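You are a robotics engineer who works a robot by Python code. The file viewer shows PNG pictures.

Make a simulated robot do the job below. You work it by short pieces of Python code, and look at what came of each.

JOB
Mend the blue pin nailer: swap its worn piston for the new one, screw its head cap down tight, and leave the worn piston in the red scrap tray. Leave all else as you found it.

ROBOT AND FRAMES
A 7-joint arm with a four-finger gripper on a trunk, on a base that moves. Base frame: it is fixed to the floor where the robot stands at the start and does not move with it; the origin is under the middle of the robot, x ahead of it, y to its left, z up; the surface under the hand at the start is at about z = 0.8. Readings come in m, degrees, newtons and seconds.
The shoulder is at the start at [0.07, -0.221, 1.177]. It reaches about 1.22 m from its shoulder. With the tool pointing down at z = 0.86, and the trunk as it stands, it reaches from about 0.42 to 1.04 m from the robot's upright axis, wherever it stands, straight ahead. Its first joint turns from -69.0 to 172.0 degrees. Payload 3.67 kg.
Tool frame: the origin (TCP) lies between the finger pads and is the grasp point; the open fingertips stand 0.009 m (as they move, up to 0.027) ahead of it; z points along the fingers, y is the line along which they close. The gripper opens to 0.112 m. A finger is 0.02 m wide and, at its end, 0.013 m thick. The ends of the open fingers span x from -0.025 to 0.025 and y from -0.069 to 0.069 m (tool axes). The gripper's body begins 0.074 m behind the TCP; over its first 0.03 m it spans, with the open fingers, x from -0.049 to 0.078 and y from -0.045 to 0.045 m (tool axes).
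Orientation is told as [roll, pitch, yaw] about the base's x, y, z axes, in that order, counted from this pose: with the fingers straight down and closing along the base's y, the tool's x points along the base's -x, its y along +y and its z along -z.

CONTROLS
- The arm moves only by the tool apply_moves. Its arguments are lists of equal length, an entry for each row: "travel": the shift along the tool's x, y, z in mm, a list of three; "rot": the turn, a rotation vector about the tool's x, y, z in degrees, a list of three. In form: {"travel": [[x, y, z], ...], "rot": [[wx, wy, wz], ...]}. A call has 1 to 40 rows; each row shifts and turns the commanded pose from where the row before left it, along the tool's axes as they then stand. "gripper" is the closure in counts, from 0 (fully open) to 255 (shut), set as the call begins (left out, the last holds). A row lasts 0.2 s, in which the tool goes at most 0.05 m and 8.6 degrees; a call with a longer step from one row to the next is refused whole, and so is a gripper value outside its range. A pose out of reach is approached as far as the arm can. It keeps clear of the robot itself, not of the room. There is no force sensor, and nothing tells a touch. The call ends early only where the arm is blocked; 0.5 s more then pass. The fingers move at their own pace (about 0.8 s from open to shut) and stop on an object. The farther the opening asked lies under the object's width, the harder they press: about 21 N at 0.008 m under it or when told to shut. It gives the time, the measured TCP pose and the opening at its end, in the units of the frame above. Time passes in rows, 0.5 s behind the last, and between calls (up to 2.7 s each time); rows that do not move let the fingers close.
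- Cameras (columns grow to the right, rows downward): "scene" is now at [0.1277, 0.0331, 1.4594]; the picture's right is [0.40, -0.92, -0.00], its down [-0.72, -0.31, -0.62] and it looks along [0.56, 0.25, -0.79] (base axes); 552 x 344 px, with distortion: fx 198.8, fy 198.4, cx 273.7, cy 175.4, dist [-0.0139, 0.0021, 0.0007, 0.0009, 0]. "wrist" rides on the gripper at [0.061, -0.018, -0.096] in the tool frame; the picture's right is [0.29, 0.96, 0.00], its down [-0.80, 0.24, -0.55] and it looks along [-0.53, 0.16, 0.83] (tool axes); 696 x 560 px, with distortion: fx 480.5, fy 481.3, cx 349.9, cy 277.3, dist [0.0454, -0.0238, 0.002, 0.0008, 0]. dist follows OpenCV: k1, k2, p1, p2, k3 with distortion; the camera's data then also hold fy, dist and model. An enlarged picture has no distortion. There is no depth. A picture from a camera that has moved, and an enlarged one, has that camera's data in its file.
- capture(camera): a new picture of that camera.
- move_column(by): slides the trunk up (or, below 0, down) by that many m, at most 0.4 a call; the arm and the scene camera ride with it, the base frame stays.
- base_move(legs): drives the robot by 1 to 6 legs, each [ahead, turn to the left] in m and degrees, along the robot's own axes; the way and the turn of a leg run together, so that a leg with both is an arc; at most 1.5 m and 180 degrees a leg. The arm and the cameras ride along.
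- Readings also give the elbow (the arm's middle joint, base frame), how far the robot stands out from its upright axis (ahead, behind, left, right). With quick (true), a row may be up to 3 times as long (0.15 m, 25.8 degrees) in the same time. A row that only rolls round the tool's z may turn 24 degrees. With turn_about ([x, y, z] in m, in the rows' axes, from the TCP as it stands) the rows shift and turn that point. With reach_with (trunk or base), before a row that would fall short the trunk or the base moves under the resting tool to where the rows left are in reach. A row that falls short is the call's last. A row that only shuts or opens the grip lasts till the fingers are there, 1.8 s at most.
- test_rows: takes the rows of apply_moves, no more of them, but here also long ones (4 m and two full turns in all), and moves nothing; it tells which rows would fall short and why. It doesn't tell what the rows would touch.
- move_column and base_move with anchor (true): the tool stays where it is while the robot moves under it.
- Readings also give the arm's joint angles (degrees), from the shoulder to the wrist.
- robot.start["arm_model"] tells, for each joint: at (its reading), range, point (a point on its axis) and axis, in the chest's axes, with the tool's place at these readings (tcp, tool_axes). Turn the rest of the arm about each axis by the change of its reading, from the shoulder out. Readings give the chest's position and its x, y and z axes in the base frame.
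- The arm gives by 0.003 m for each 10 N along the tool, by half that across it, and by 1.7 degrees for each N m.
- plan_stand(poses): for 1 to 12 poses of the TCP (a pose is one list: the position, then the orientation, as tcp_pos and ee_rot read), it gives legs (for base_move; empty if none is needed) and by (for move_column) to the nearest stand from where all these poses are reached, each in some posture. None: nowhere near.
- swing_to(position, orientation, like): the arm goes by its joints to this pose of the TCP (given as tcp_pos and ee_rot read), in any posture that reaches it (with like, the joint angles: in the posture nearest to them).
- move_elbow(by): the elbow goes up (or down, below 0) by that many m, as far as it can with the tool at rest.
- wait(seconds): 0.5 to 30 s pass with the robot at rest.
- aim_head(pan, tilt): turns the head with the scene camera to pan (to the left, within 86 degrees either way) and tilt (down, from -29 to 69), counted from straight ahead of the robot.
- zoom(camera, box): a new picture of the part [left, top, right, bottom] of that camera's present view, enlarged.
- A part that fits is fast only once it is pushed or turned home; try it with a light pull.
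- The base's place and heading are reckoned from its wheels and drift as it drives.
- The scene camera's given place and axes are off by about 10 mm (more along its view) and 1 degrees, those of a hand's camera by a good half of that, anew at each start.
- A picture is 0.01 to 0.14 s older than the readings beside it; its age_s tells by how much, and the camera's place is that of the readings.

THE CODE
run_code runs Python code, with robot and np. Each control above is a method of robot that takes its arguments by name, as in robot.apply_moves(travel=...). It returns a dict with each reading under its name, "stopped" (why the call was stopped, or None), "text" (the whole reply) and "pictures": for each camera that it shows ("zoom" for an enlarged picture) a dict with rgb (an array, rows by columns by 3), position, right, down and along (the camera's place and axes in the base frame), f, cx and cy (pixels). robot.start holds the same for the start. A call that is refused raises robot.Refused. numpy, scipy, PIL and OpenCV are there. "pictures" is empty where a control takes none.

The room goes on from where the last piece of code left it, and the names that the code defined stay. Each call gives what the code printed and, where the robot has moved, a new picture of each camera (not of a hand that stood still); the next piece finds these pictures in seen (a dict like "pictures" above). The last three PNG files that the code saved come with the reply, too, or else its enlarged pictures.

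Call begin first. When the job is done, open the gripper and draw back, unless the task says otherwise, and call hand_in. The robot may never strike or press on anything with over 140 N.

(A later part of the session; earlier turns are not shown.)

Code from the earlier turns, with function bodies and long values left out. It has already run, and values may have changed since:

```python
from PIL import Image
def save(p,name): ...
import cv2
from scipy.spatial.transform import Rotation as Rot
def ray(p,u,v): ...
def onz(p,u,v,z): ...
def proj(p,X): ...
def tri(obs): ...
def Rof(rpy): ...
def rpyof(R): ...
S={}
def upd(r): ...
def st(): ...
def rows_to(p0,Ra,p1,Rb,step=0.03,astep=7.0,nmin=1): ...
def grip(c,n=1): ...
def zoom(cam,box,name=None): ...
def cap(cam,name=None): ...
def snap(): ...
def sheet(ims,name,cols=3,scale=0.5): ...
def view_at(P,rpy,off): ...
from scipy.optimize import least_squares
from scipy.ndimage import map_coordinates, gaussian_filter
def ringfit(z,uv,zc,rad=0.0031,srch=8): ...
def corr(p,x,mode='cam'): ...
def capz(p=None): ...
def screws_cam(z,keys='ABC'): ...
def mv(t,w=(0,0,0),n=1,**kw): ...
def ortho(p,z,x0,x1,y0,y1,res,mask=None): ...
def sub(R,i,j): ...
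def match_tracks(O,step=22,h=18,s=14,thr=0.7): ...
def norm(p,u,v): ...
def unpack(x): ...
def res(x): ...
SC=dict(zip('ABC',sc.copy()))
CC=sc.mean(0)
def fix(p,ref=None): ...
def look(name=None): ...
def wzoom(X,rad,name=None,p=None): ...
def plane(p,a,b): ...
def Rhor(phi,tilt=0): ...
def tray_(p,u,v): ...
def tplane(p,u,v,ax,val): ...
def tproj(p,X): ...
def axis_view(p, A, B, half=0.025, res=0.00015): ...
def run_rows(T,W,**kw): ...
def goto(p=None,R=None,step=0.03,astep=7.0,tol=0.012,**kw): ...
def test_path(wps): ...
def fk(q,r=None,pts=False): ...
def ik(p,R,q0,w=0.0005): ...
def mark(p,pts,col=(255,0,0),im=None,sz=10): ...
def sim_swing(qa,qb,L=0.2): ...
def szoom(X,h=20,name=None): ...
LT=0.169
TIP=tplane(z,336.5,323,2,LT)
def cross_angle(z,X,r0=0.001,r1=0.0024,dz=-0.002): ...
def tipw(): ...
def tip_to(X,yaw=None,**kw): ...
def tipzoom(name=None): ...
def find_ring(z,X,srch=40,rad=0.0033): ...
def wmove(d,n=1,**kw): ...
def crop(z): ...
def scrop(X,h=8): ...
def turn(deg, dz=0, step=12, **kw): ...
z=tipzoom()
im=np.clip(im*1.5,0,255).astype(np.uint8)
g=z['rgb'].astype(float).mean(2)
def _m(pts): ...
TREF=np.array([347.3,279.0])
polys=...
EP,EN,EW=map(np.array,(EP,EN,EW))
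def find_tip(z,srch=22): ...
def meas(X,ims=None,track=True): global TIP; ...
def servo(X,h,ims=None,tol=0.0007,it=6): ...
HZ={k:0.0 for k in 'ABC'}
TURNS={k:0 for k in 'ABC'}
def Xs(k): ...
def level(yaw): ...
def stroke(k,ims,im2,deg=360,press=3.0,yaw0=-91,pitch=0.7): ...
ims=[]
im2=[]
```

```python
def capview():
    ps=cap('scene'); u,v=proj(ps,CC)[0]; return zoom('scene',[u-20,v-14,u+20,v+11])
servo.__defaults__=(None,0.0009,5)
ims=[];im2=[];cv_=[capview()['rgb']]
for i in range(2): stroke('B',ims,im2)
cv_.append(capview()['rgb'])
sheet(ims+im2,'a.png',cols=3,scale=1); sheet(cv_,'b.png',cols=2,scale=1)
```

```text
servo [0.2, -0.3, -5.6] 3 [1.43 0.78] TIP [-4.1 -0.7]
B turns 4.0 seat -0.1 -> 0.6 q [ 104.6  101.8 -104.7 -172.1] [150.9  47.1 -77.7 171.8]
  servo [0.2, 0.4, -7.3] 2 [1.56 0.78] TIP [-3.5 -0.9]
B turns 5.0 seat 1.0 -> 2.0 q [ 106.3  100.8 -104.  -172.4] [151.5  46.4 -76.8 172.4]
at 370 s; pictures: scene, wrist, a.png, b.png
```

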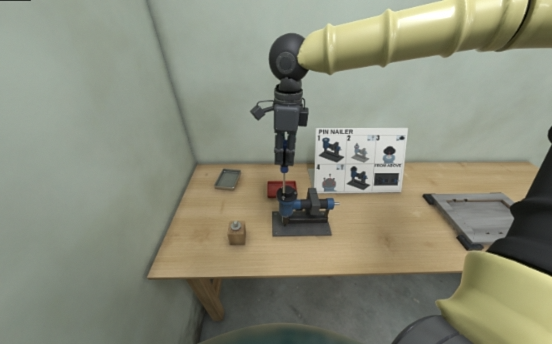

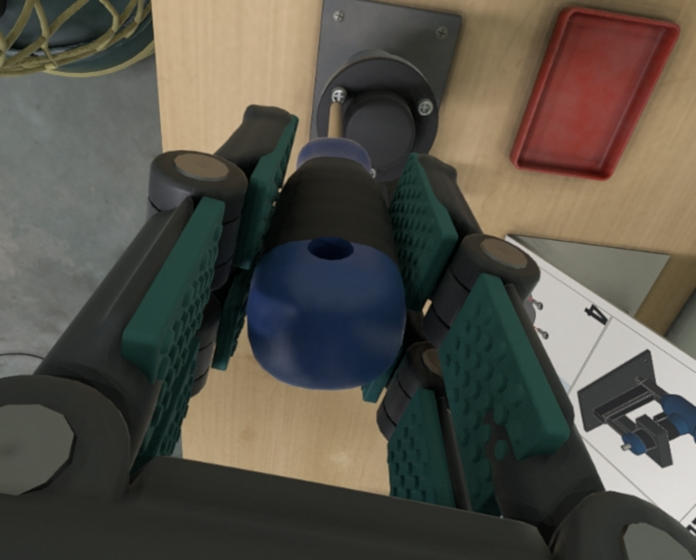

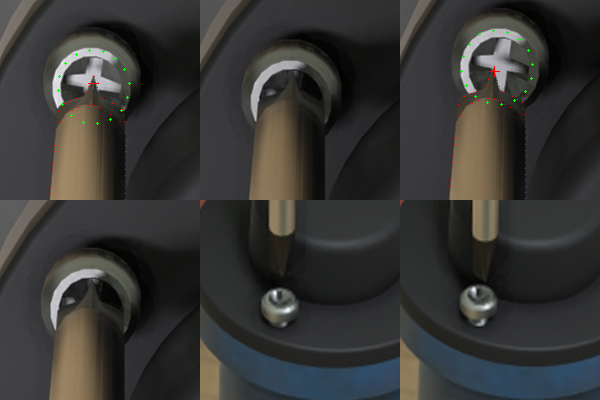

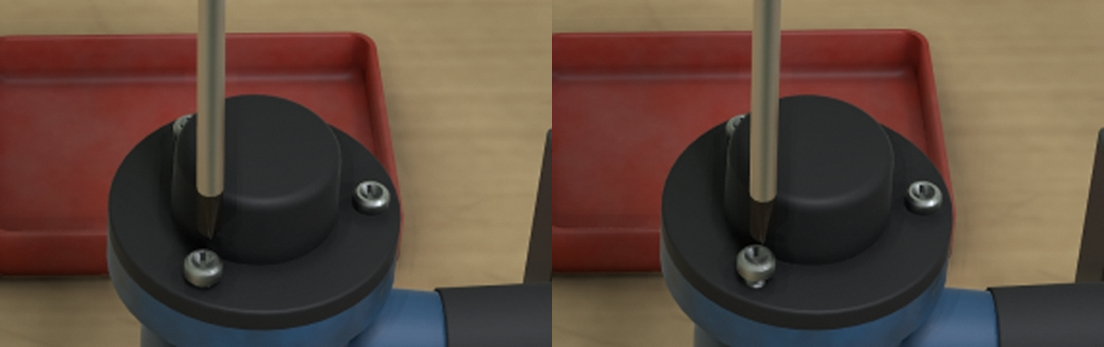

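```python
REF=cv_[0].astype(np.float32)
def tm(im,T,x0,y0,s,mask=None):
    h,w=T.shape[:2]; xa,ya=max(0,x0-s),max(0,y0-s)
    R=cv2.matchTemplate(im[ya:y0+h+s,xa:x0+w+s],T,cv2.TM_CCOEFF_NORMED); a,b=np.unravel_index(R.argmax(),R.shape); m=R[a,b]
    if 0<a<R.shape[0]-1 and 0<b<R.shape[1]-1: a,b=sub(R,a,b)
    return np.array([xa+b-x0,ya+a-y0]),m
def gauge(im):
    im=im.astype(np.float32)
    d0,m0=tm(im,REF[270:332,250:440],250,270,14)
    dB,mB=tm(im,REF[250:274,186:221],186,250,22); dA,mA=tm(im,REF[180:205,355:389],355,180,28)
    return dict(B=np.round(dB-d0,1),A=np.round(dA-d0,1),m=np.round([m0,mB,mA],2))
print(gauge(cv_[1]))
ims=[];im2=[];cv_=[]
for i in range(2):
    stroke('B',ims,im2); cv_.append(capview()['rgb']); print(gauge(cv_[-1]))
sheet(ims+im2,'a.png',cols=3,scale=1); sheet(cv_,'b.png',cols=2,scale=1)
```

```text
{'B': array([ 1. , -4.5]), 'A': array([0.1, 0.3]), 'm': array([1.  , 0.97, 0.99], dtype=float32)}
  servo [0.3, -0.6, -7.4] 2 [1.46 0.8 ] TIP [-3.3 -0.6]
B turns 6.0 seat 0.8 -> 1.0 q [ 106.1  101.  -104.6 -172.3] [151.3  47.  -77.5 172.3]
{'B': array([ 1.4, -5.1]), 'A': array([ 0.1, -0.1]), 'm': array([1.  , 0.94, 0.99], dtype=float32)}
  servo [-0.4, 0.1, -5.8] 1 [1.58 0.79] TIP [-4.2 -0.5]
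B turns 7.0 seat 1.2 -> 0.9 q [ 105.2  101.6 -104.7 -173. ] [151.3  47.2 -77.7 172.2]
{'B': array([ 1.7, -4.9]), 'A': array([ 0.2, -0.3]), 'm': array([1.  , 0.98, 0.96], dtype=float32)}
at 408 s; pictures: scene, wrist, a.png, b.png
```

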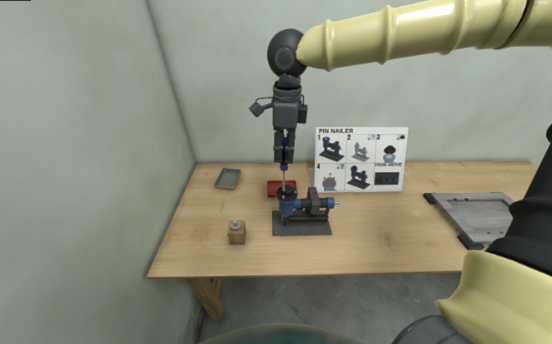

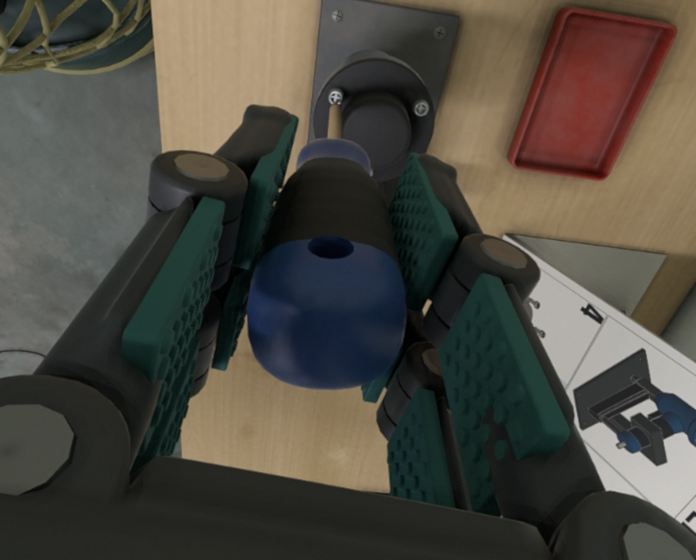

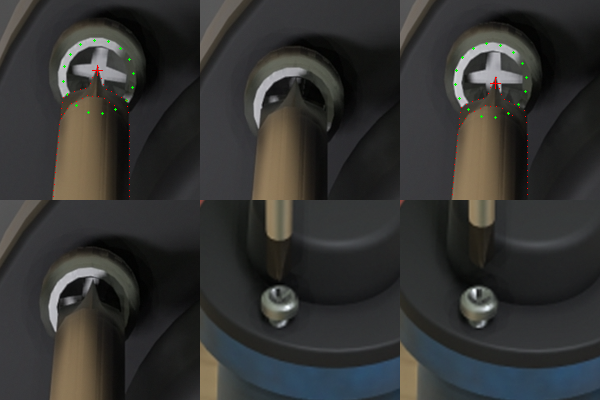

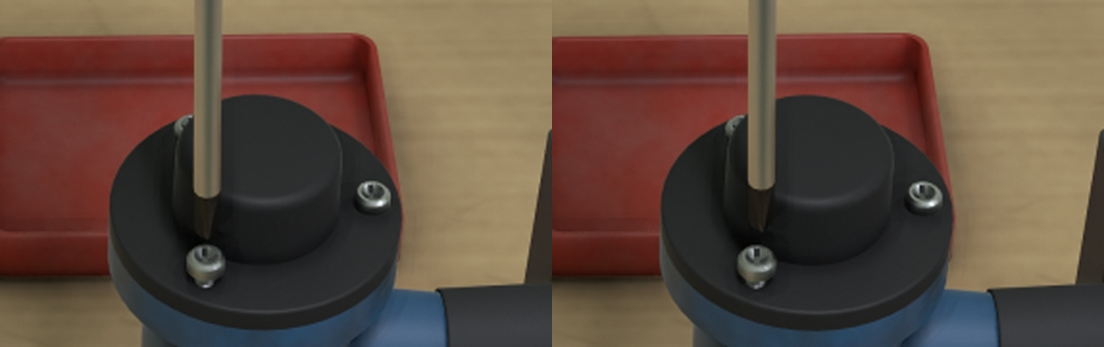

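```python
HZ['B']=0.0037
def go_screw(k,yaw=-91):
    wmove([0,0,SC[k][2]+0.04-tipw()[2]],n=3); tip_to(SC[k]+[0,0,0.04],yaw,step=0.012); tip_to(Xs(k)+[0,0,0.012],yaw,step=0.01); look()
go_screw('A'); ims=[];im2=[];cv_=[]
stroke('A',ims,im2,press=4); cv_.append(capview()['rgb']); print(gauge(cv_[-1]))
stroke('A',ims,im2); cv_.append(capview()['rgb']); print(gauge(cv_[-1]))
sheet(ims+im2,'a.png',cols=3,scale=1)
```

```text
servo [-0.7, -0.0, -6.8] 5 [1.69 0.67] TIP [-4.5 -0.7]
A turns 1.0 seat -2.3 -> -2.2 q [  86.7  122.2 -115.2 -172.2] [149.6  47.2 -81.2 172.4]
{'B': array([ 2.2, -3.6]), 'A': array([-0. , -1.2]), 'm': array([0.99, 0.96, 0.94], dtype=float32)}
  servo [-0.3, 0.4, -6.8] 3 [1.74 0.66] TIP [-1.5  0.2]
A turns 2.0 seat -1.4 -> -1.9 q [  87.3  121.4 -115.1 -172.4] [149.7  46.9 -81.2 172. ]
{'B': array([ 2.1, -3.7]), 'A': array([ 0.1, -3.5]), 'm': array([0.99, 0.96, 0.93], dtype=float32)}
at 461 s; pictures: scene, wrist, a.png
```

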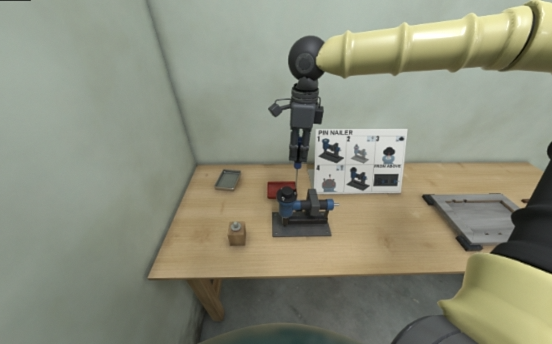

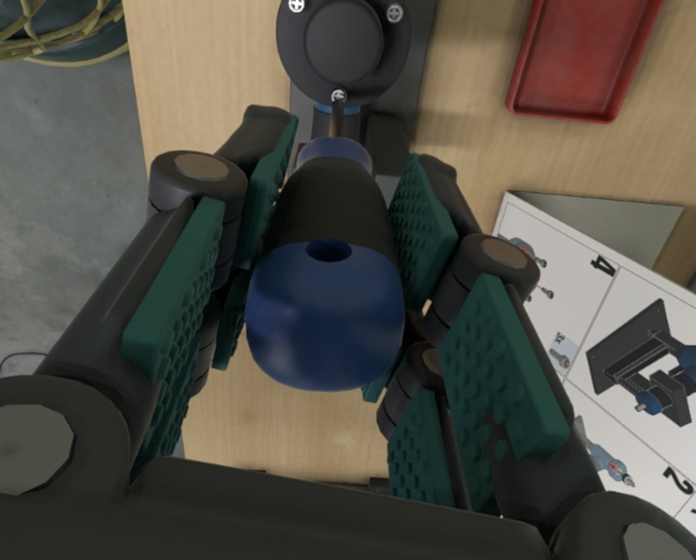

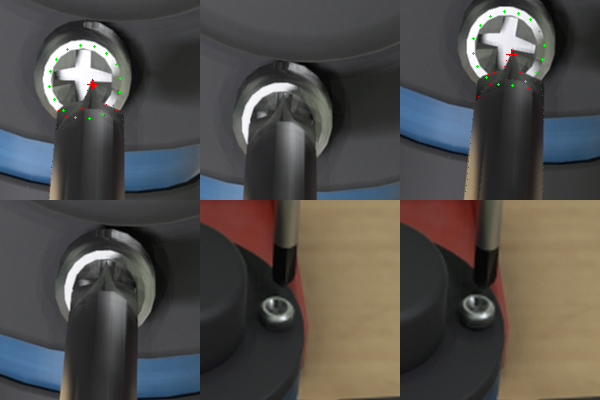

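```python
ims=[];im2=[]
for i in range(3):
    stroke('A',ims,im2,deg=270); print(gauge(capview()['rgb']))
sheet(ims+im2,'a.png',cols=3,scale=1)
```

```text
servo [0.6, 0.7, -7.0] 1 [1.63 0.67] TIP [-2.6 -0. ]
A turns 2.75 seat -1.5 -> -1.0 q [124.2  77.  -95.5 -92.3] [150.7  45.6 -80.7 169.2]
{'B': array([ 2.4, -3.7]), 'A': array([ 0.6, -5.3]), 'm': array([0.99, 0.96, 0.94], dtype=float32)}
  servo [0.3, -0.2, -7.2] 2 [1.57 0.65] TIP [-2.3  0. ]
A turns 3.5 seat -0.3 -> 0.0 q [124.8  76.8 -95.3 -92.6] [151.9  44.2 -80.  168.5]
{'B': array([ 2.6, -3.7]), 'A': array([ 0.9, -7. ]), 'm': array([0.99, 0.97, 0.95], dtype=float32)}
  servo [0.6, -0.6, -8.3] 3 [1.62 0.68] TIP [-2.7 -0.1]
A turns 4.25 seat 0.5 -> 0.4 q [125.4  75.8 -95.1 -92.4] [152.6  43.  -79.3 168.1]
{'B': array([ 2. , -3.5]), 'A': array([ 0.8, -8.6]), 'm': array([0.99, 0.96, 0.96], dtype=float32)}
at 508 s; pictures: scene, wrist, a.png
```

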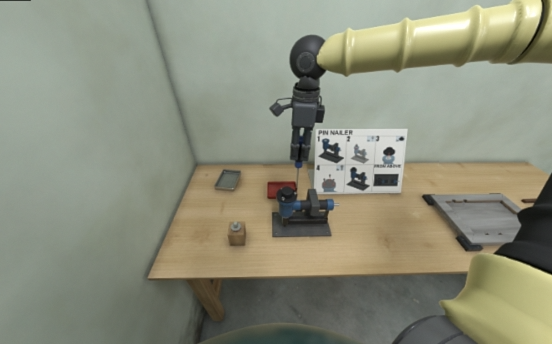

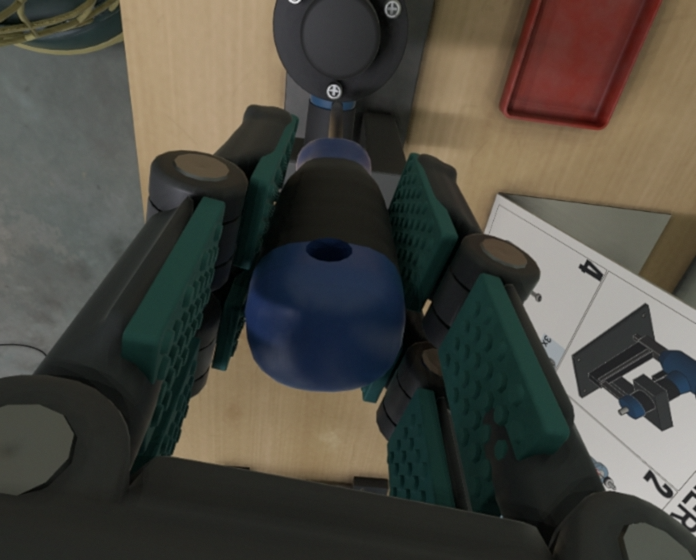

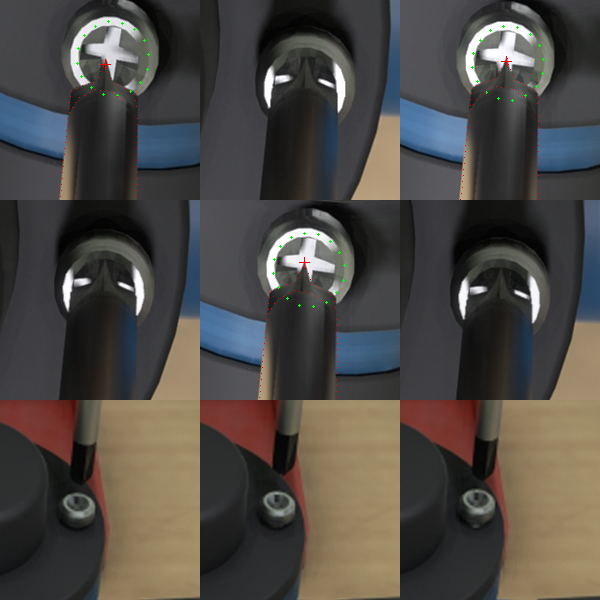

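```python
ims=[];im2=[]
for i in range(3):
    HZ['A']=min(HZ['A'],0.0037); stroke('A',ims,im2,deg=270); print(gauge(capview()['rgb']))
HZ['A']=0.0037
sheet(ims+im2,'a.png',cols=3,scale=1)
```

```text
servo [-0.1, 0.5, -7.5] 3 [1.63 0.67] TIP [-3.4 -0.2]
A turns 5.0 seat 0.5 -> 1.6 q [126.7  74.5 -94.7 -92.9] [153.3  41.9 -78.8 167.5]
{'B': array([ 1.9, -3.5]), 'A': array([  0.9, -10.3]), 'm': array([0.99, 0.96, 0.96], dtype=float32)}
  servo [-0.5, -0.2, -7.4] 2 [1.63 0.69] TIP [-3.8 -0.3]
A turns 5.75 seat 0.3 -> 0.8 q [127.4  74.1 -94.3 -92.8] [154.3  40.9 -78.2 166.9]
{'B': array([ 2.3, -3.7]), 'A': array([  1. , -10.4]), 'm': array([0.99, 0.96, 0.96], dtype=float32)}
  servo [0.3, -0.3, -7.8] 2 [1.59 0.65] TIP [-4.1 -0.4]
A turns 6.5 seat 0.9 -> 0.9 q [127.4  73.5 -94.1 -93.2] [155.   39.7 -77.6 166.5]
{'B': array([ 2. , -3.5]), 'A': array([  2.4, -10.4]), 'm': array([0.99, 0.96, 0.95], dtype=float32)}
at 556 s; pictures: scene, wrist, a.png
```

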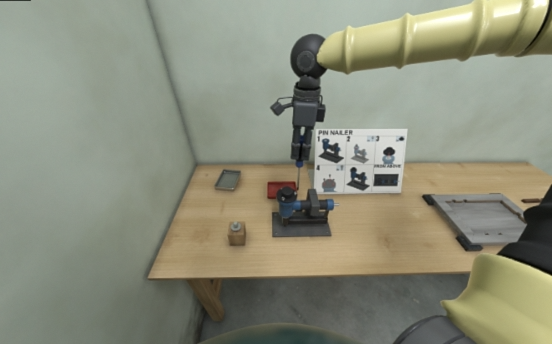

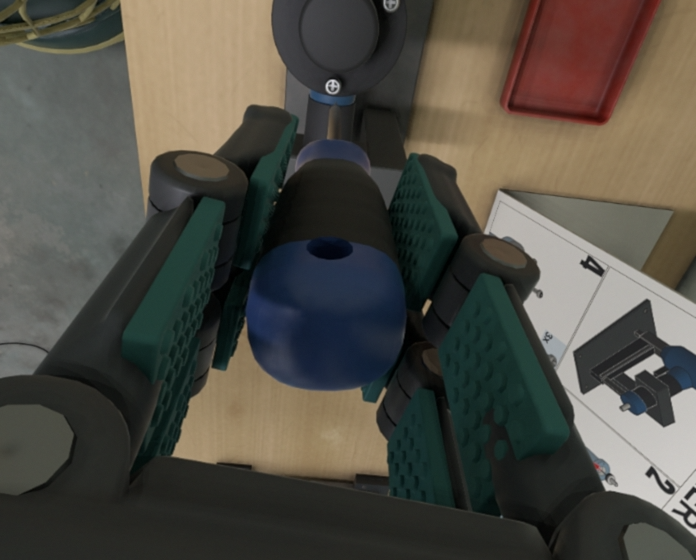

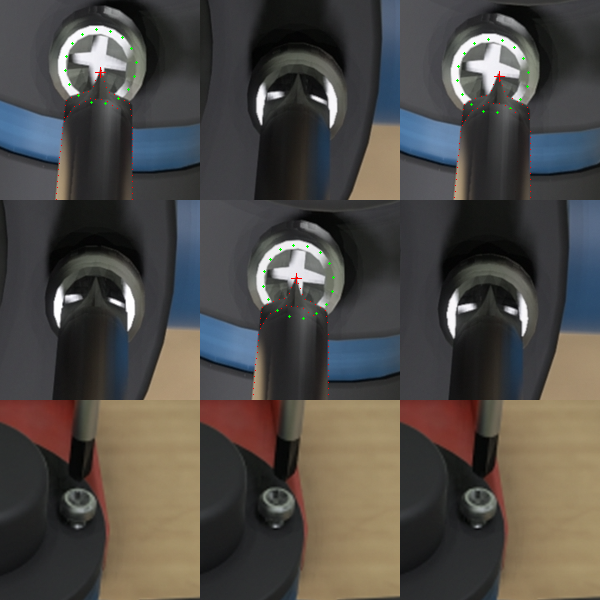

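```python
go_screw('C'); ims=[];im2=[]
for i in range(3):
    stroke('C',ims,im2,deg=270,press=4 if i==0 else 3)
print(gauge(capview()['rgb']))
sheet(ims+im2,'a.png',cols=3,scale=1)
```

```text
servo [0.1, -0.0, -6.4] 2 [1.62 0.65] TIP [-5.1 -0.7]
C turns 0.75 seat -3.3 -> -2.5 q [123.5  76.9 -94.  -92.2] [151.9  41.  -74.8 165.1]
  servo [0.7, -0.0, -6.4] 3 [1.61 0.68] TIP [-3.5 -0.6]
C turns 1.5 seat -2.0 -> -1.0 q [124.1  76.1 -93.6 -92.8] [152.6  40.3 -74.4 165.2]
  servo [0.1, -0.1, -7.9] 2 [1.63 0.67] TIP [-3.2 -0.6]
C turns 2.25 seat -2.0 -> -1.7 q [124.1  76.2 -93.6 -92.5] [153.   39.5 -73.9 164.7]
{'B': array([ 1.7, -4.6]), 'A': array([  2.9, -11.5]), 'm': array([1.  , 0.92, 0.95], dtype=float32)}
at 608 s; pictures: scene, wrist, a.png
```

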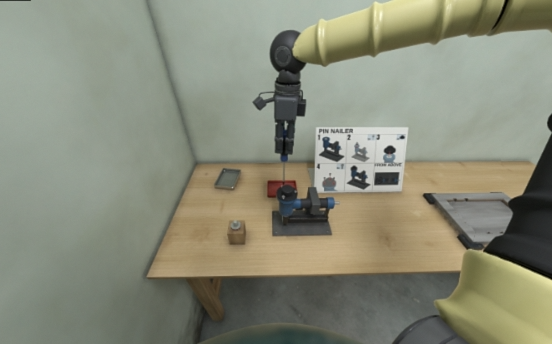

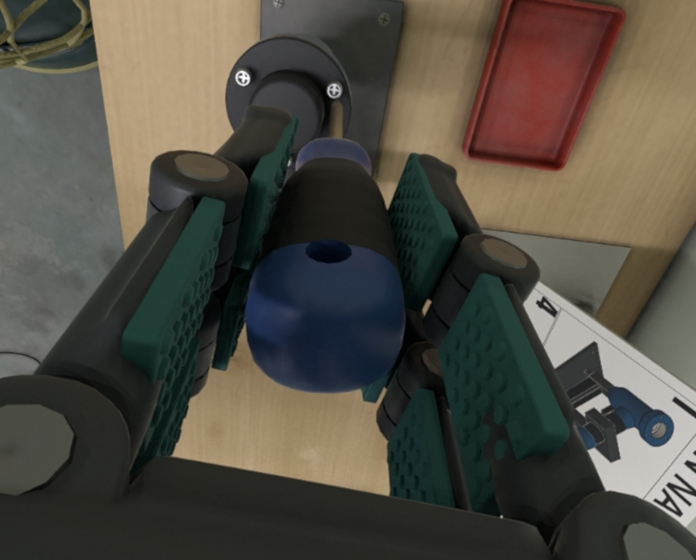

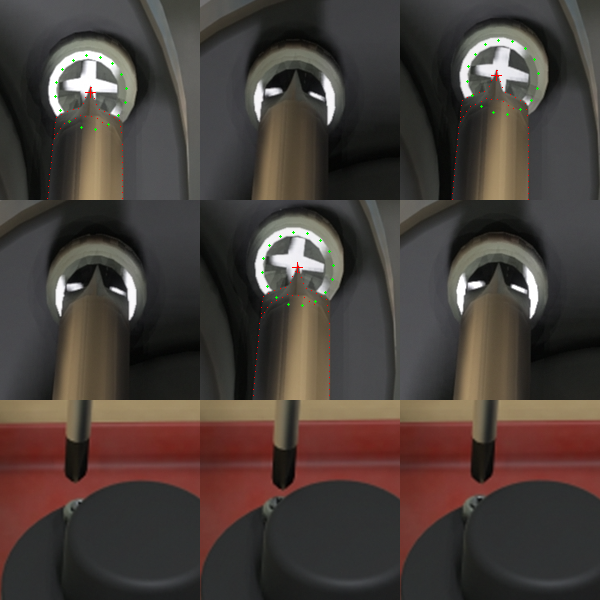

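```python
ims=[];im2=[]
for i in range(5):
    HZ['C']=min(HZ['C'],0.0036); stroke('C',ims,im2,deg=270)
HZ['C']=0.0036
sheet(ims+im2,'a.png',cols=5,scale=1)
```

```text
servo [-0.6, 0.2, -7.8] 4 [1.77 0.67] TIP [-3.1 -0.5]
C turns 3.0 seat -1.4 -> -1.4 q [124.4  75.7 -93.2 -92.5] [154.   38.2 -73.1 163.9]
  servo [0.2, 0.7, -6.9] 2 [1.65 0.66] TIP [-4.1 -0.7]
C turns 3.75 seat -1.6 -> 0.1 q [124.8  75.4 -93.2 -92.8] [154.6  37.6 -72.8 163.7]
  servo [0.0, 0.5, -6.1] 3 [1.62 0.67] TIP [-4.4 -0.8]
C turns 4.5 seat -0.8 -> -0.1 q [125.2  75.  -92.9 -92.6] [155.1  36.7 -72.3 162.8]
  servo [-0.7, -0.2, -8.1] 2 [1.77 0.68] TIP [-4.5 -0.9]
C turns 5.25 seat -0.3 -> 1.3 q [125.8  74.2 -92.5 -92.9] [155.2  36.3 -71.9 162.7]
  servo [0.6, 0.4, -6.9] 2 [1.56 0.7 ] TIP [-4.2 -0.9]
C turns 6.0 seat 0.5 -> 0.6 q [125.9  74.1 -92.6 -92.6] [155.8  35.6 -71.5 162.5]
at 689 s; pictures: scene, wrist, a.png
```

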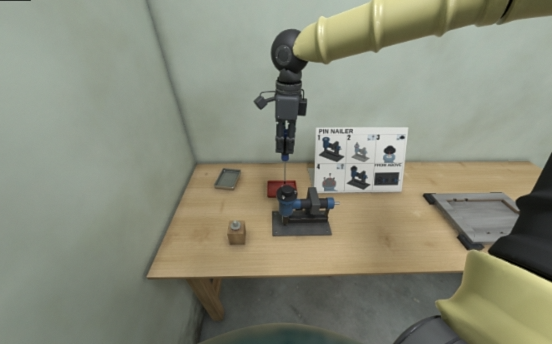

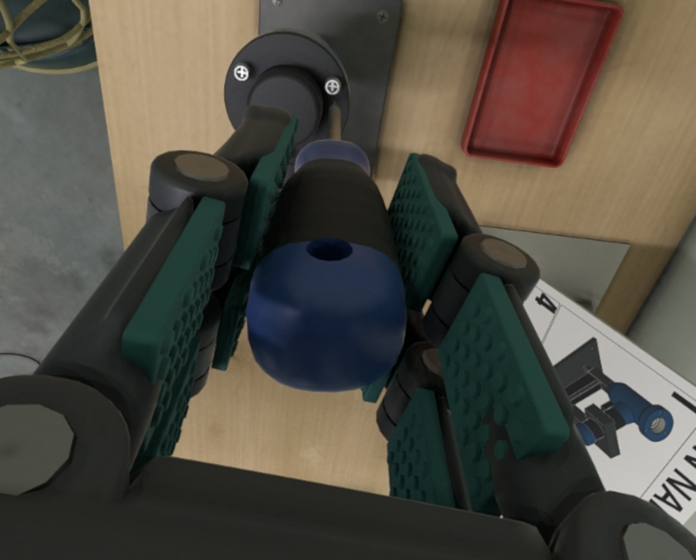

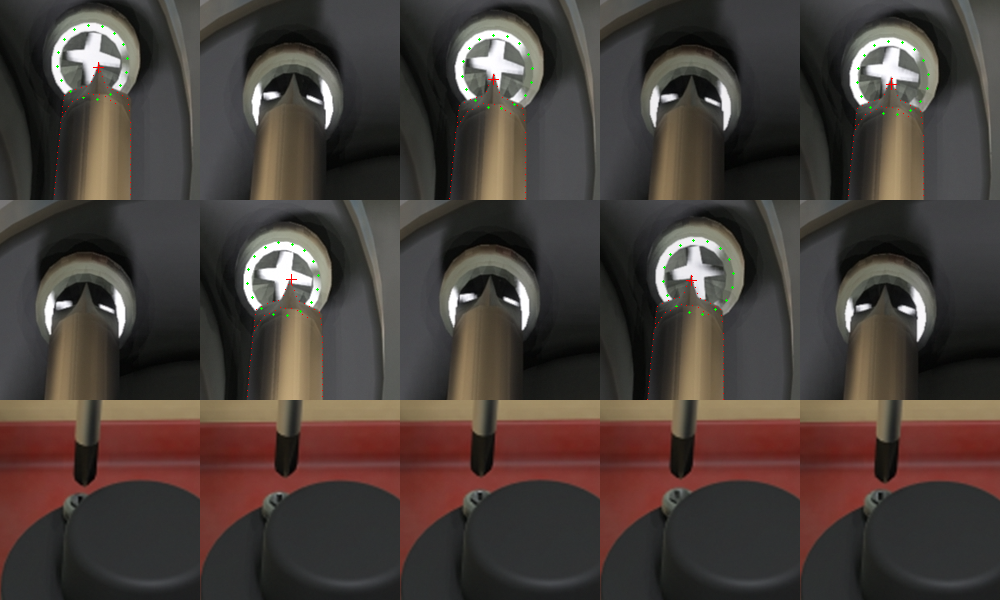

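```python
ims=[];im2=[]
stroke('C',ims,im2,deg=270); HZ['C']=0.0036
wmove([0,0,0.045],n=3); goto([0.79,0.30,1.225],[0,0,100],astep=8) if False else None
mv([0,0,0],[0,0,-180],n=8); look(); st()
CV1=capview()
r=upd(robot.move_column(by=0.18,anchor=True)); look()
goto([0.80,0.15,1.225],[0,0,95]); goto([0.80,0.0,1.15],[0,0,100]); st()
for pt,Rt,q0 in [([0.78,-0.08,1.12],Rhor(8,90),[-20,140,137,127,-28,-18,165]),([0.76,-0.15,1.09],Rhor(8,60),[-6,138,116,134,-49,18,168]),([0.72,-0.15,1.02],Rhor(8,30),[-26,122,113.6,135,-56.5,73,168])]:
    q,e=ik(np.array(pt),Rt,np.array(q0,float)); print(np.round(q),e); print(np.round(sim_swing(S['q'],q,0.17)[::2],2))
sheet([CV1['rgb']],'a.png',cols=1,scale=1)
```

```text
servo [0.7, 0.1, -8.7] 2 [1.6  0.67] TIP [-5.2 -1.1]
C turns 6.75 seat 0.4 -> 0.5 q [126.1  73.9 -92.5 -93. ] [156.2  35.  -71.  162. ]
t 708.9 p [0.8109 0.3637 1.2207] rpy [-0.1, -0.3, 88.5] w 0.031 q [135.8  51.8  67.5 114.4 -59.4 -92.4  -6.2] stop None
t 717.2 p [0.8015 0.0012 1.1463] rpy [0.2, -0.3, 99.9] w 0.031 q [ 132.4  103.5   57.5  128.9  -91.2 -102.6  -47.3] stop None
[ -9. 146. 135. 126. -30. -28. 171.] 0.02136499181723183
[[ 0.8   0.    1.15  0.8   0.    0.98  0.49 -0.35  1.26]
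 [ 0.74 -0.03  1.08  0.71  0.02  0.91  0.39 -0.37  1.29]
 [ 0.69 -0.08  1.07  0.66 -0.01  0.91  0.31 -0.38  1.39]
 [ 0.68 -0.12  1.1   0.66 -0.06  0.94  0.31 -0.34  1.55]
 [ 0.72 -0.14  1.13  0.71 -0.1   0.97  0.39 -0.24  1.69]
 [ 0.78 -0.09  1.12  0.78 -0.08  0.95  0.54 -0.11  1.75]]
[  2. 142. 115. 135. -46.  11. 171.] 4.515382829126524e-07
[[ 0.8   0.    1.15  0.8   0.    0.98  0.49 -0.35  1.26]
 [ 0.75  0.01  1.06  0.74  0.06  0.9   0.4  -0.37  1.28]
 [ 0.71 -0.02  1.03  0.71  0.06  0.88  0.32 -0.38  1.37]
 [ 0.7  -0.08  1.04  0.73 -0.    0.89  0.3  -0.35  1.5 ]
 [ 0.72 -0.13  1.07  0.78 -0.08  0.92  0.35 -0.28  1.64]
 [ 0.76 -0.15  1.09  0.84 -0.14  0.94  0.47 -0.17  1.73]]
[-22. 128. 109. 138. -59.  72. 171.] 4.653515796647647e-07
[[ 0.8   0.    1.15  0.8   0.    0.98  0.49 -0.35  1.26]
 [ 0.77  0.04  1.04  0.77  0.11  0.88  0.42 -0.37  1.3 ]
 [ 0.74  0.03  0.99  0.77  0.13  0.85  0.38 -0.38  1.39]
 [ 0.73 -0.03  0.97  0.81  0.06  0.85  0.4  -0.35  1.5 ]
 [ 0.73 -0.1   0.99  0.84 -0.05  0.88  0.48 -0.29  1.59]
 [ 0.72 -0.15  1.02  0.87 -0.13  0.93  0.61 -0.21  1.6 ]]
at 717 s; pictures: scene, wrist, a.png
```

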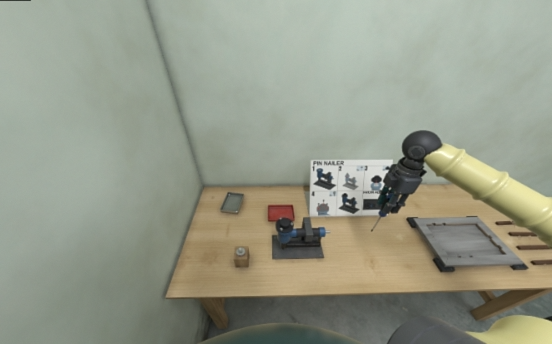

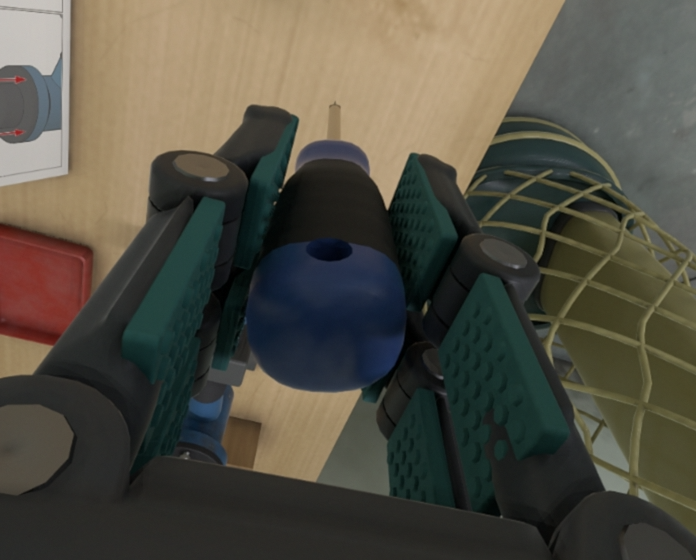

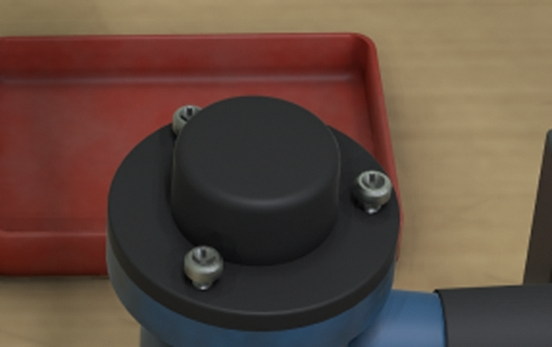

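```python
def swing(p,R,q0):
    if np.ndim(R)==1: R=Rof(R)
    q,e=ik(np.array(p),R,np.array(q0,float))
    r=upd(robot.swing_to(position=list(map(float,p)),orientation=rpyof(R).tolist(),like=q.tolist())); st(); print('elbow',r['elbow'],'wanted',np.round(q))
    if r['stopped']: raise RuntimeError(r['text'])
swing([0.76,-0.15,1.09],Rhor(8,58),[-6,138,116,134,-49,18,168])
print(test_path([([0.72,-0.15,0.99],Rhor(8,30)),([0.66,-0.105,0.87],Rhor(8,8)),([0.66,-0.105,0.83],Rhor(8,8)),([0.57,-0.118,0.85],Rhor(8,8))]))
```

```text
t 727.0 p [ 0.7589 -0.1498  1.0901] rpy [0.0, 32.0, -171.7] w 0.031 q [  5.2 140.4 113.  135.6 -39.5  11.6 161.9] stop None
elbow [0.4536, -0.1959, 1.7162] wanted [  2. 142. 114. 136. -47.  13. 171.]
every row is in reach
at 727 s; pictures: scene, wrist
```

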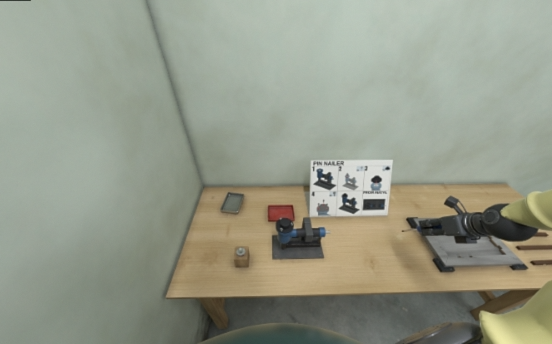

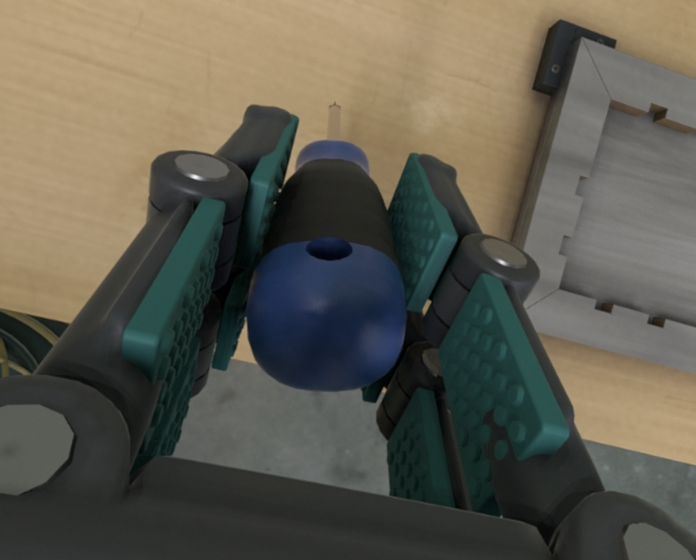

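```python
robot.aim_head(pan=-45,tilt=50)
goto([0.72,-0.15,0.99],Rhor(8.2,30)); goto([0.66,-0.105,0.87],Rhor(8.2,7.5),step=0.02); look(); st()
goto([0.658,-0.105,0.838],Rhor(8.2,7.5),step=0.008); look(); st()
goto([0.658,-0.105,0.831],Rhor(8.2,7.5),step=0.004); p=look(); st(); print(p['tcp'],tipw())
z=szoom([0.72,-0.095,0.81],25); sheet([z['rgb']],'a.png',cols=1,scale=1)
```

```text
t 732.8 p [ 0.6573 -0.1065  0.8718] rpy [0.9, 82.4, -171.3] w 0.031 q [ 32.3  92.8  57.4 124.3 -73.4  91.7 149.2] stop None
t 734.7 p [ 0.66   -0.1047  0.8383] rpy [1.7, 82.7, -169.9] w 0.031 q [ 32.5  88.4  56.  120.2 -72.4  93.7 150.1] stop None
t 736.0 p [ 0.6573 -0.1053  0.83  ] rpy [2.0, 82.7, -169.8] w 0.031 q [ 32.3  87.5  55.6 119.2 -72.2  94.4 150.5] stop None
[ 0.6573 -0.1053  0.83  ] [ 0.8224 -0.0803  0.8034]
at 736 s; pictures: scene, wrist, a.png
```

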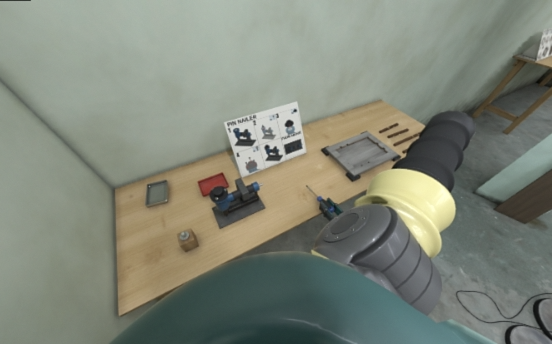

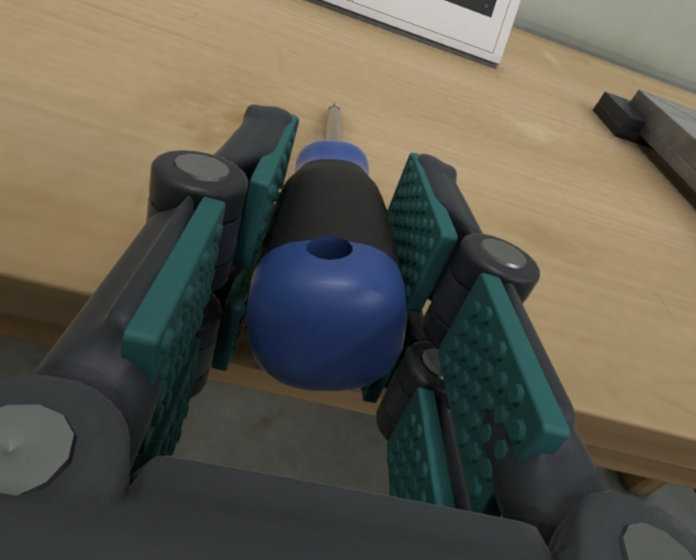

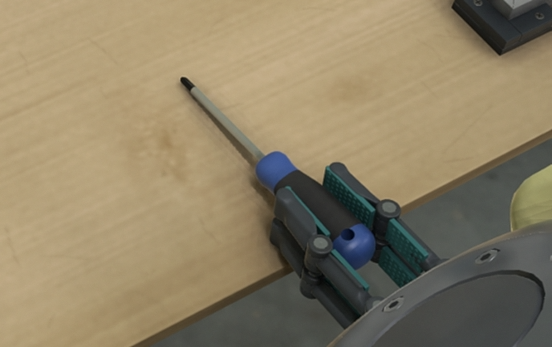

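```python
ims=[]
for c in [181,176,168]:
    grip(c,3); p=look(); ims.append(p['rgb']); print(c,S['w'])
z=szoom([0.72,-0.095,0.81],25); sheet(ims+[z['rgb']],'a.png',cols=2,scale=0.6)
```

```text
181 0.0327
176 0.0344
168 0.0385
at 740 s; pictures: scene, wrist, a.png
```

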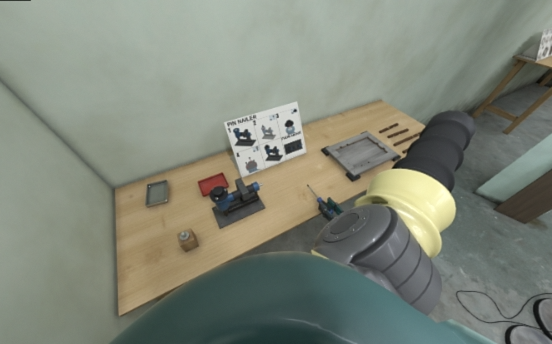

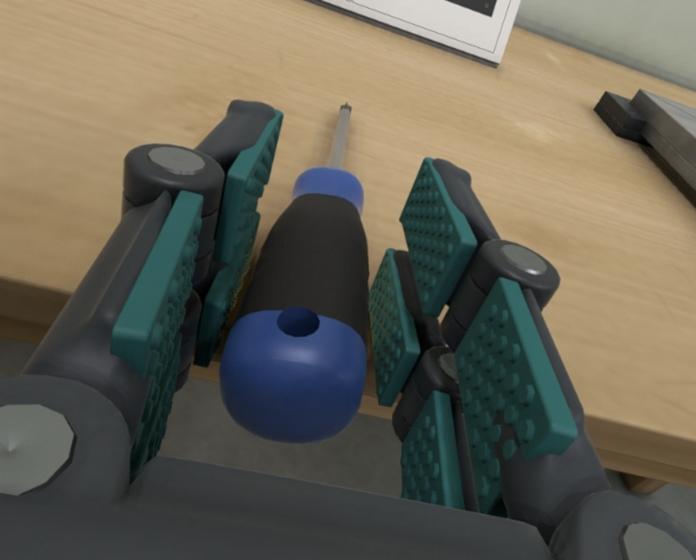

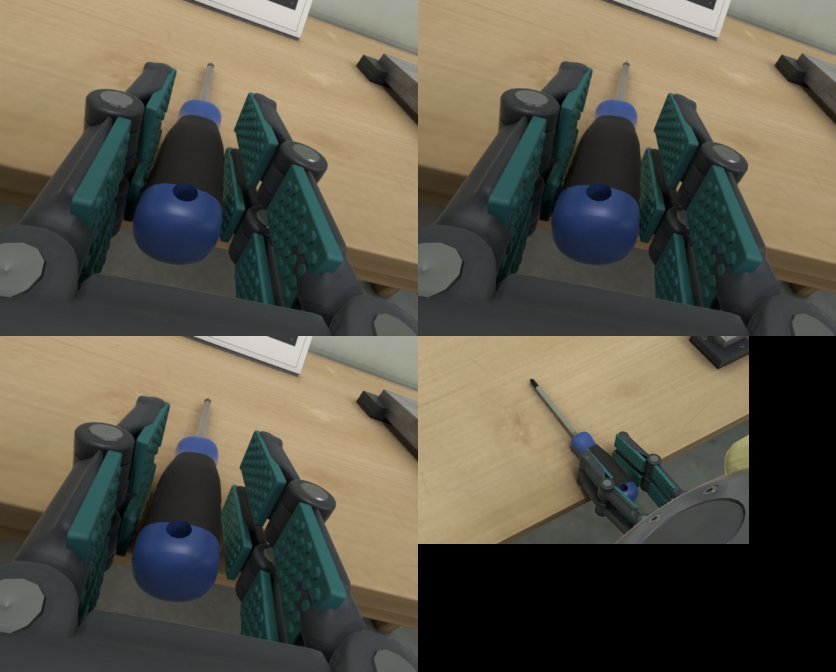

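```python
grip(130); mv([8,0,-20],n=2); goto([0.58,-0.116,0.87],Rhor(8.2,7.5),step=0.02); F1=look(); st()
goto([0.60,-0.14,0.95],Rhor(8.2,20)); F2=look(); goto([0.72,-0.15,1.02],Rhor(8,30)); st()
goto([0.76,-0.15,1.09],Rhor(8,58)); st()
swing([0.80,0.03,1.15],[0,0,60],[130,90,55,128,-80,-95,0])
goto([0.79,0.25,1.15],[0,0,30]); 
r=upd(robot.move_column(by=-0.18,anchor=True)); look(); robot.aim_head(pan=-18,tilt=40)
grip(60)
view_at(CC,[0,-20,8],[-0.02,0,0.10]); K1=look(); zK1=wzoom(CC+[0,0,0.005],0.045); st()
view_at(CC,[0,-20,98],[-0.02,0,0.10]); K2=look(); zK2=wzoom(CC+[0,0,0.005],0.045); st()
sheet([zK1['rgb'],zK2['rgb']],'a.png',cols=2,scale=1)
```

```text
t 743.0 p [ 0.5817 -0.1144  0.8665] rpy [0.0, 82.6, -171.5] w 0.0543 q [ 29.5  89.6  49.8 124.3 -78.1 101.6 149.1] stop None
t 747.4 p [ 0.719  -0.1498  1.0188] rpy [-0.4, 59.9, -172.4] w 0.0543 q [ 25.2 123.8  84.  137.5 -58.1  46.9 153.5] stop None
t 748.7 p [ 0.762  -0.1504  1.0937] rpy [-0.1, 31.9, -172.5] w 0.0543 q [  8.6 139.7 112.7 135.6 -25.3   9.6 147.5] stop None
t 757.1 p [0.7983 0.0301 1.1496] rpy [0.2, -0.2, 60.0] w 0.0543 q [123.7  99.4  64.6 130.2 -88.7 -99.2  -3.4] stop None
elbow [0.508, -0.3444, 1.2918] wanted [ 130.  100.   58.  130.  -90. -100.   -3.]
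t 767.0 p [0.7315 0.3408 1.0831] rpy [0.3, -20.2, 7.8] w 0.0854 q [129.4  58.   67.4 141.2 -88.6 -83.9  96.8] stop None
t 770.5 p [0.7911 0.2962 1.0816] rpy [0.3, -20.1, 97.4] w 0.0854 q [123.7  73.6  69.4 128.6 -68.5 -74.8 -19.9] stop None
at 770 s; pictures: scene, wrist, a.png
```

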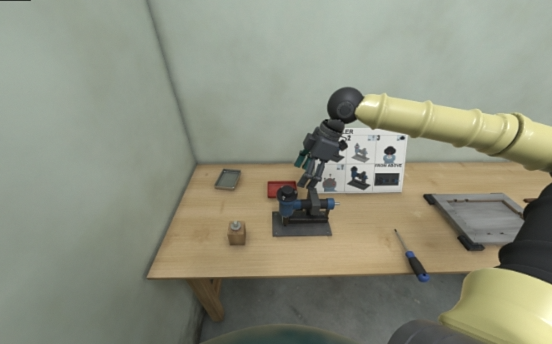

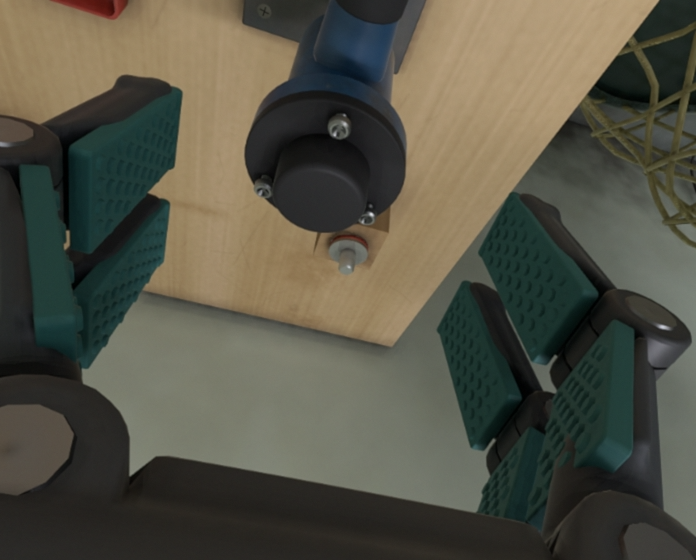

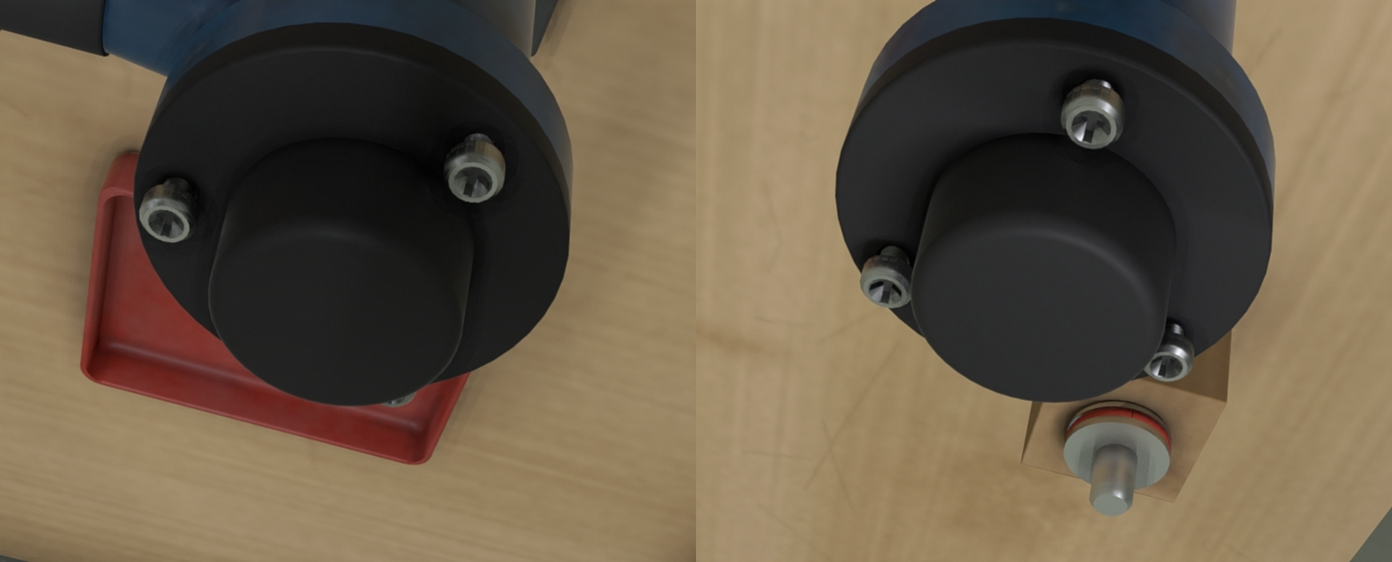

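```python
def circ(c,r,n=72):
    a=np.linspace(0,2*np.pi,n,endpoint=False); return np.array(c)+r*np.stack([np.cos(a),np.sin(a),0*a],1)
def shift(z,d):
    q=dict(z); q['position']=z['position']+d; q['tcp']=z['tcp']+d; return q
def reg(z,pairs):
    s=least_squares(lambda d: np.r_[np.concatenate([proj(shift(z,d),X)[0]-uv for X,uv in pairs]),d*1000],np.zeros(3),x_scale=1e-3); return shift(z,s.x),s.x,s.fun[:-3]
up=np.array([0,0,0.0036])
k1,d,r=reg(zK1,[(SC['A']+up,(167,220)),(SC['B']+up,(474,181))]); print(d,r)
k2,d,r=reg(zK2,[(SC['A']+up,(1092-696,128)),(SC['C']+up,(885-696,291)),(SC['B']+up,(1168-696,367))]); print(d,r)
def rz(z,uv,zz): X=onz(z,*uv,zz); return np.hypot(*(X-CC)[:2])
def fitc(obs,r0,z0):
    s=least_squares(lambda x:[ (rz(z,uv,x[1])-x[0])*1000 for z,uv in obs],[r0,z0],x_scale=1e-3); return s.x,np.round(s.fun,2)
o=696
print('flange top',fitc([(k1,(350,41)),(k1,(135,205)),(k1,(570,220)),(k1,(500,352)),(k2,(1055-o,40)),(k2,(836-o,190)),(k2,(1273-o,220)),(k2,(905-o,326))],0.035,0.993))
print('flange bottom z', [ (zz,round(rz(k1,(350,22),zz),4),round(rz(k2,(1055-o,18),zz),4)) for zz in (0.985,0.987,0.989)])
print('knob top',fitc([(k1,(335,229)),(k1,(209,300)),(k1,(340,405)),(k1,(464,310)),(k2,(1040-o,228)),(k2,(912-o,300)),(k2,(1040-o,402)),(k2,(1168-o,310))],0.018,1.012))
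print('knob base',[(zz,round(rz(k1,(335,138),zz),4),round(rz(k2,(1050-o,134),zz),4)) for zz in (0.991,0.993)])
save({'rgb':np.zeros((8,8,3),np.uint8)},'a.png')
```

```text
[-0.0001  0.0011  0.0002] [ 0.226   1.4947 -0.0672 -1.3467]
[0.0002 0.0009 0.0002] [ 0.9842  0.7413 -0.5481 -0.5958 -0.7027 -0.1707]
flange top (array([0.0359, 0.9912]), array([ 0.19, -0.53,  0.31, -0.41, -0.03,  0.01, -0.14,  0.61]))
flange bottom z [(0.985, np.float64(0.0351), np.float64(0.0354)), (0.987, np.float64(0.0364), np.float64(0.0367)), (0.989, np.float64(0.0377), np.float64(0.0379))]
knob top (array([0.0194, 1.011 ]), array([-0.78, -0.13, -0.27,  1.42, -0.97,  0.2 , -0.54,  1.08]))
knob base [(0.991, np.float64(0.0192), np.float64(0.0197)), (0.993, np.float64(0.0207), np.float64(0.0212))]
at 770 s; pictures: a.png
```

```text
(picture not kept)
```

```python
CY=-22
grip(130); goto([CC[0],CC[1],1.09],[0,0,40]); goto([CC[0],CC[1],1.06],[0,0,CY]); p=look()
def settle(P,R=None,tol=0.001,it=4):
    for k in range(it):
        look(); e=np.array(P)-S['p']
        if np.linalg.norm(e)<tol: break
        goto(P,R,step=0.006)
    look(); print('settled',np.round((S['p']-P)*1000,1),np.round(rpyof(S['R']),1))
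goto([CC[0],CC[1],1.04],[0,0,CY],step=0.008); settle([CC[0],CC[1],1.0285],[0,0,CY]); G0=S['last']; zG0=wzoom(CC,0.045)
s0=capview()
sheet([zG0['rgb'],s0['rgb']],'a.png',cols=2,scale=1)
```

```text
settled [-0.8  0.5 -0. ] [  0.    0.  -21.7]
at 783 s; pictures: scene, wrist, a.png
```

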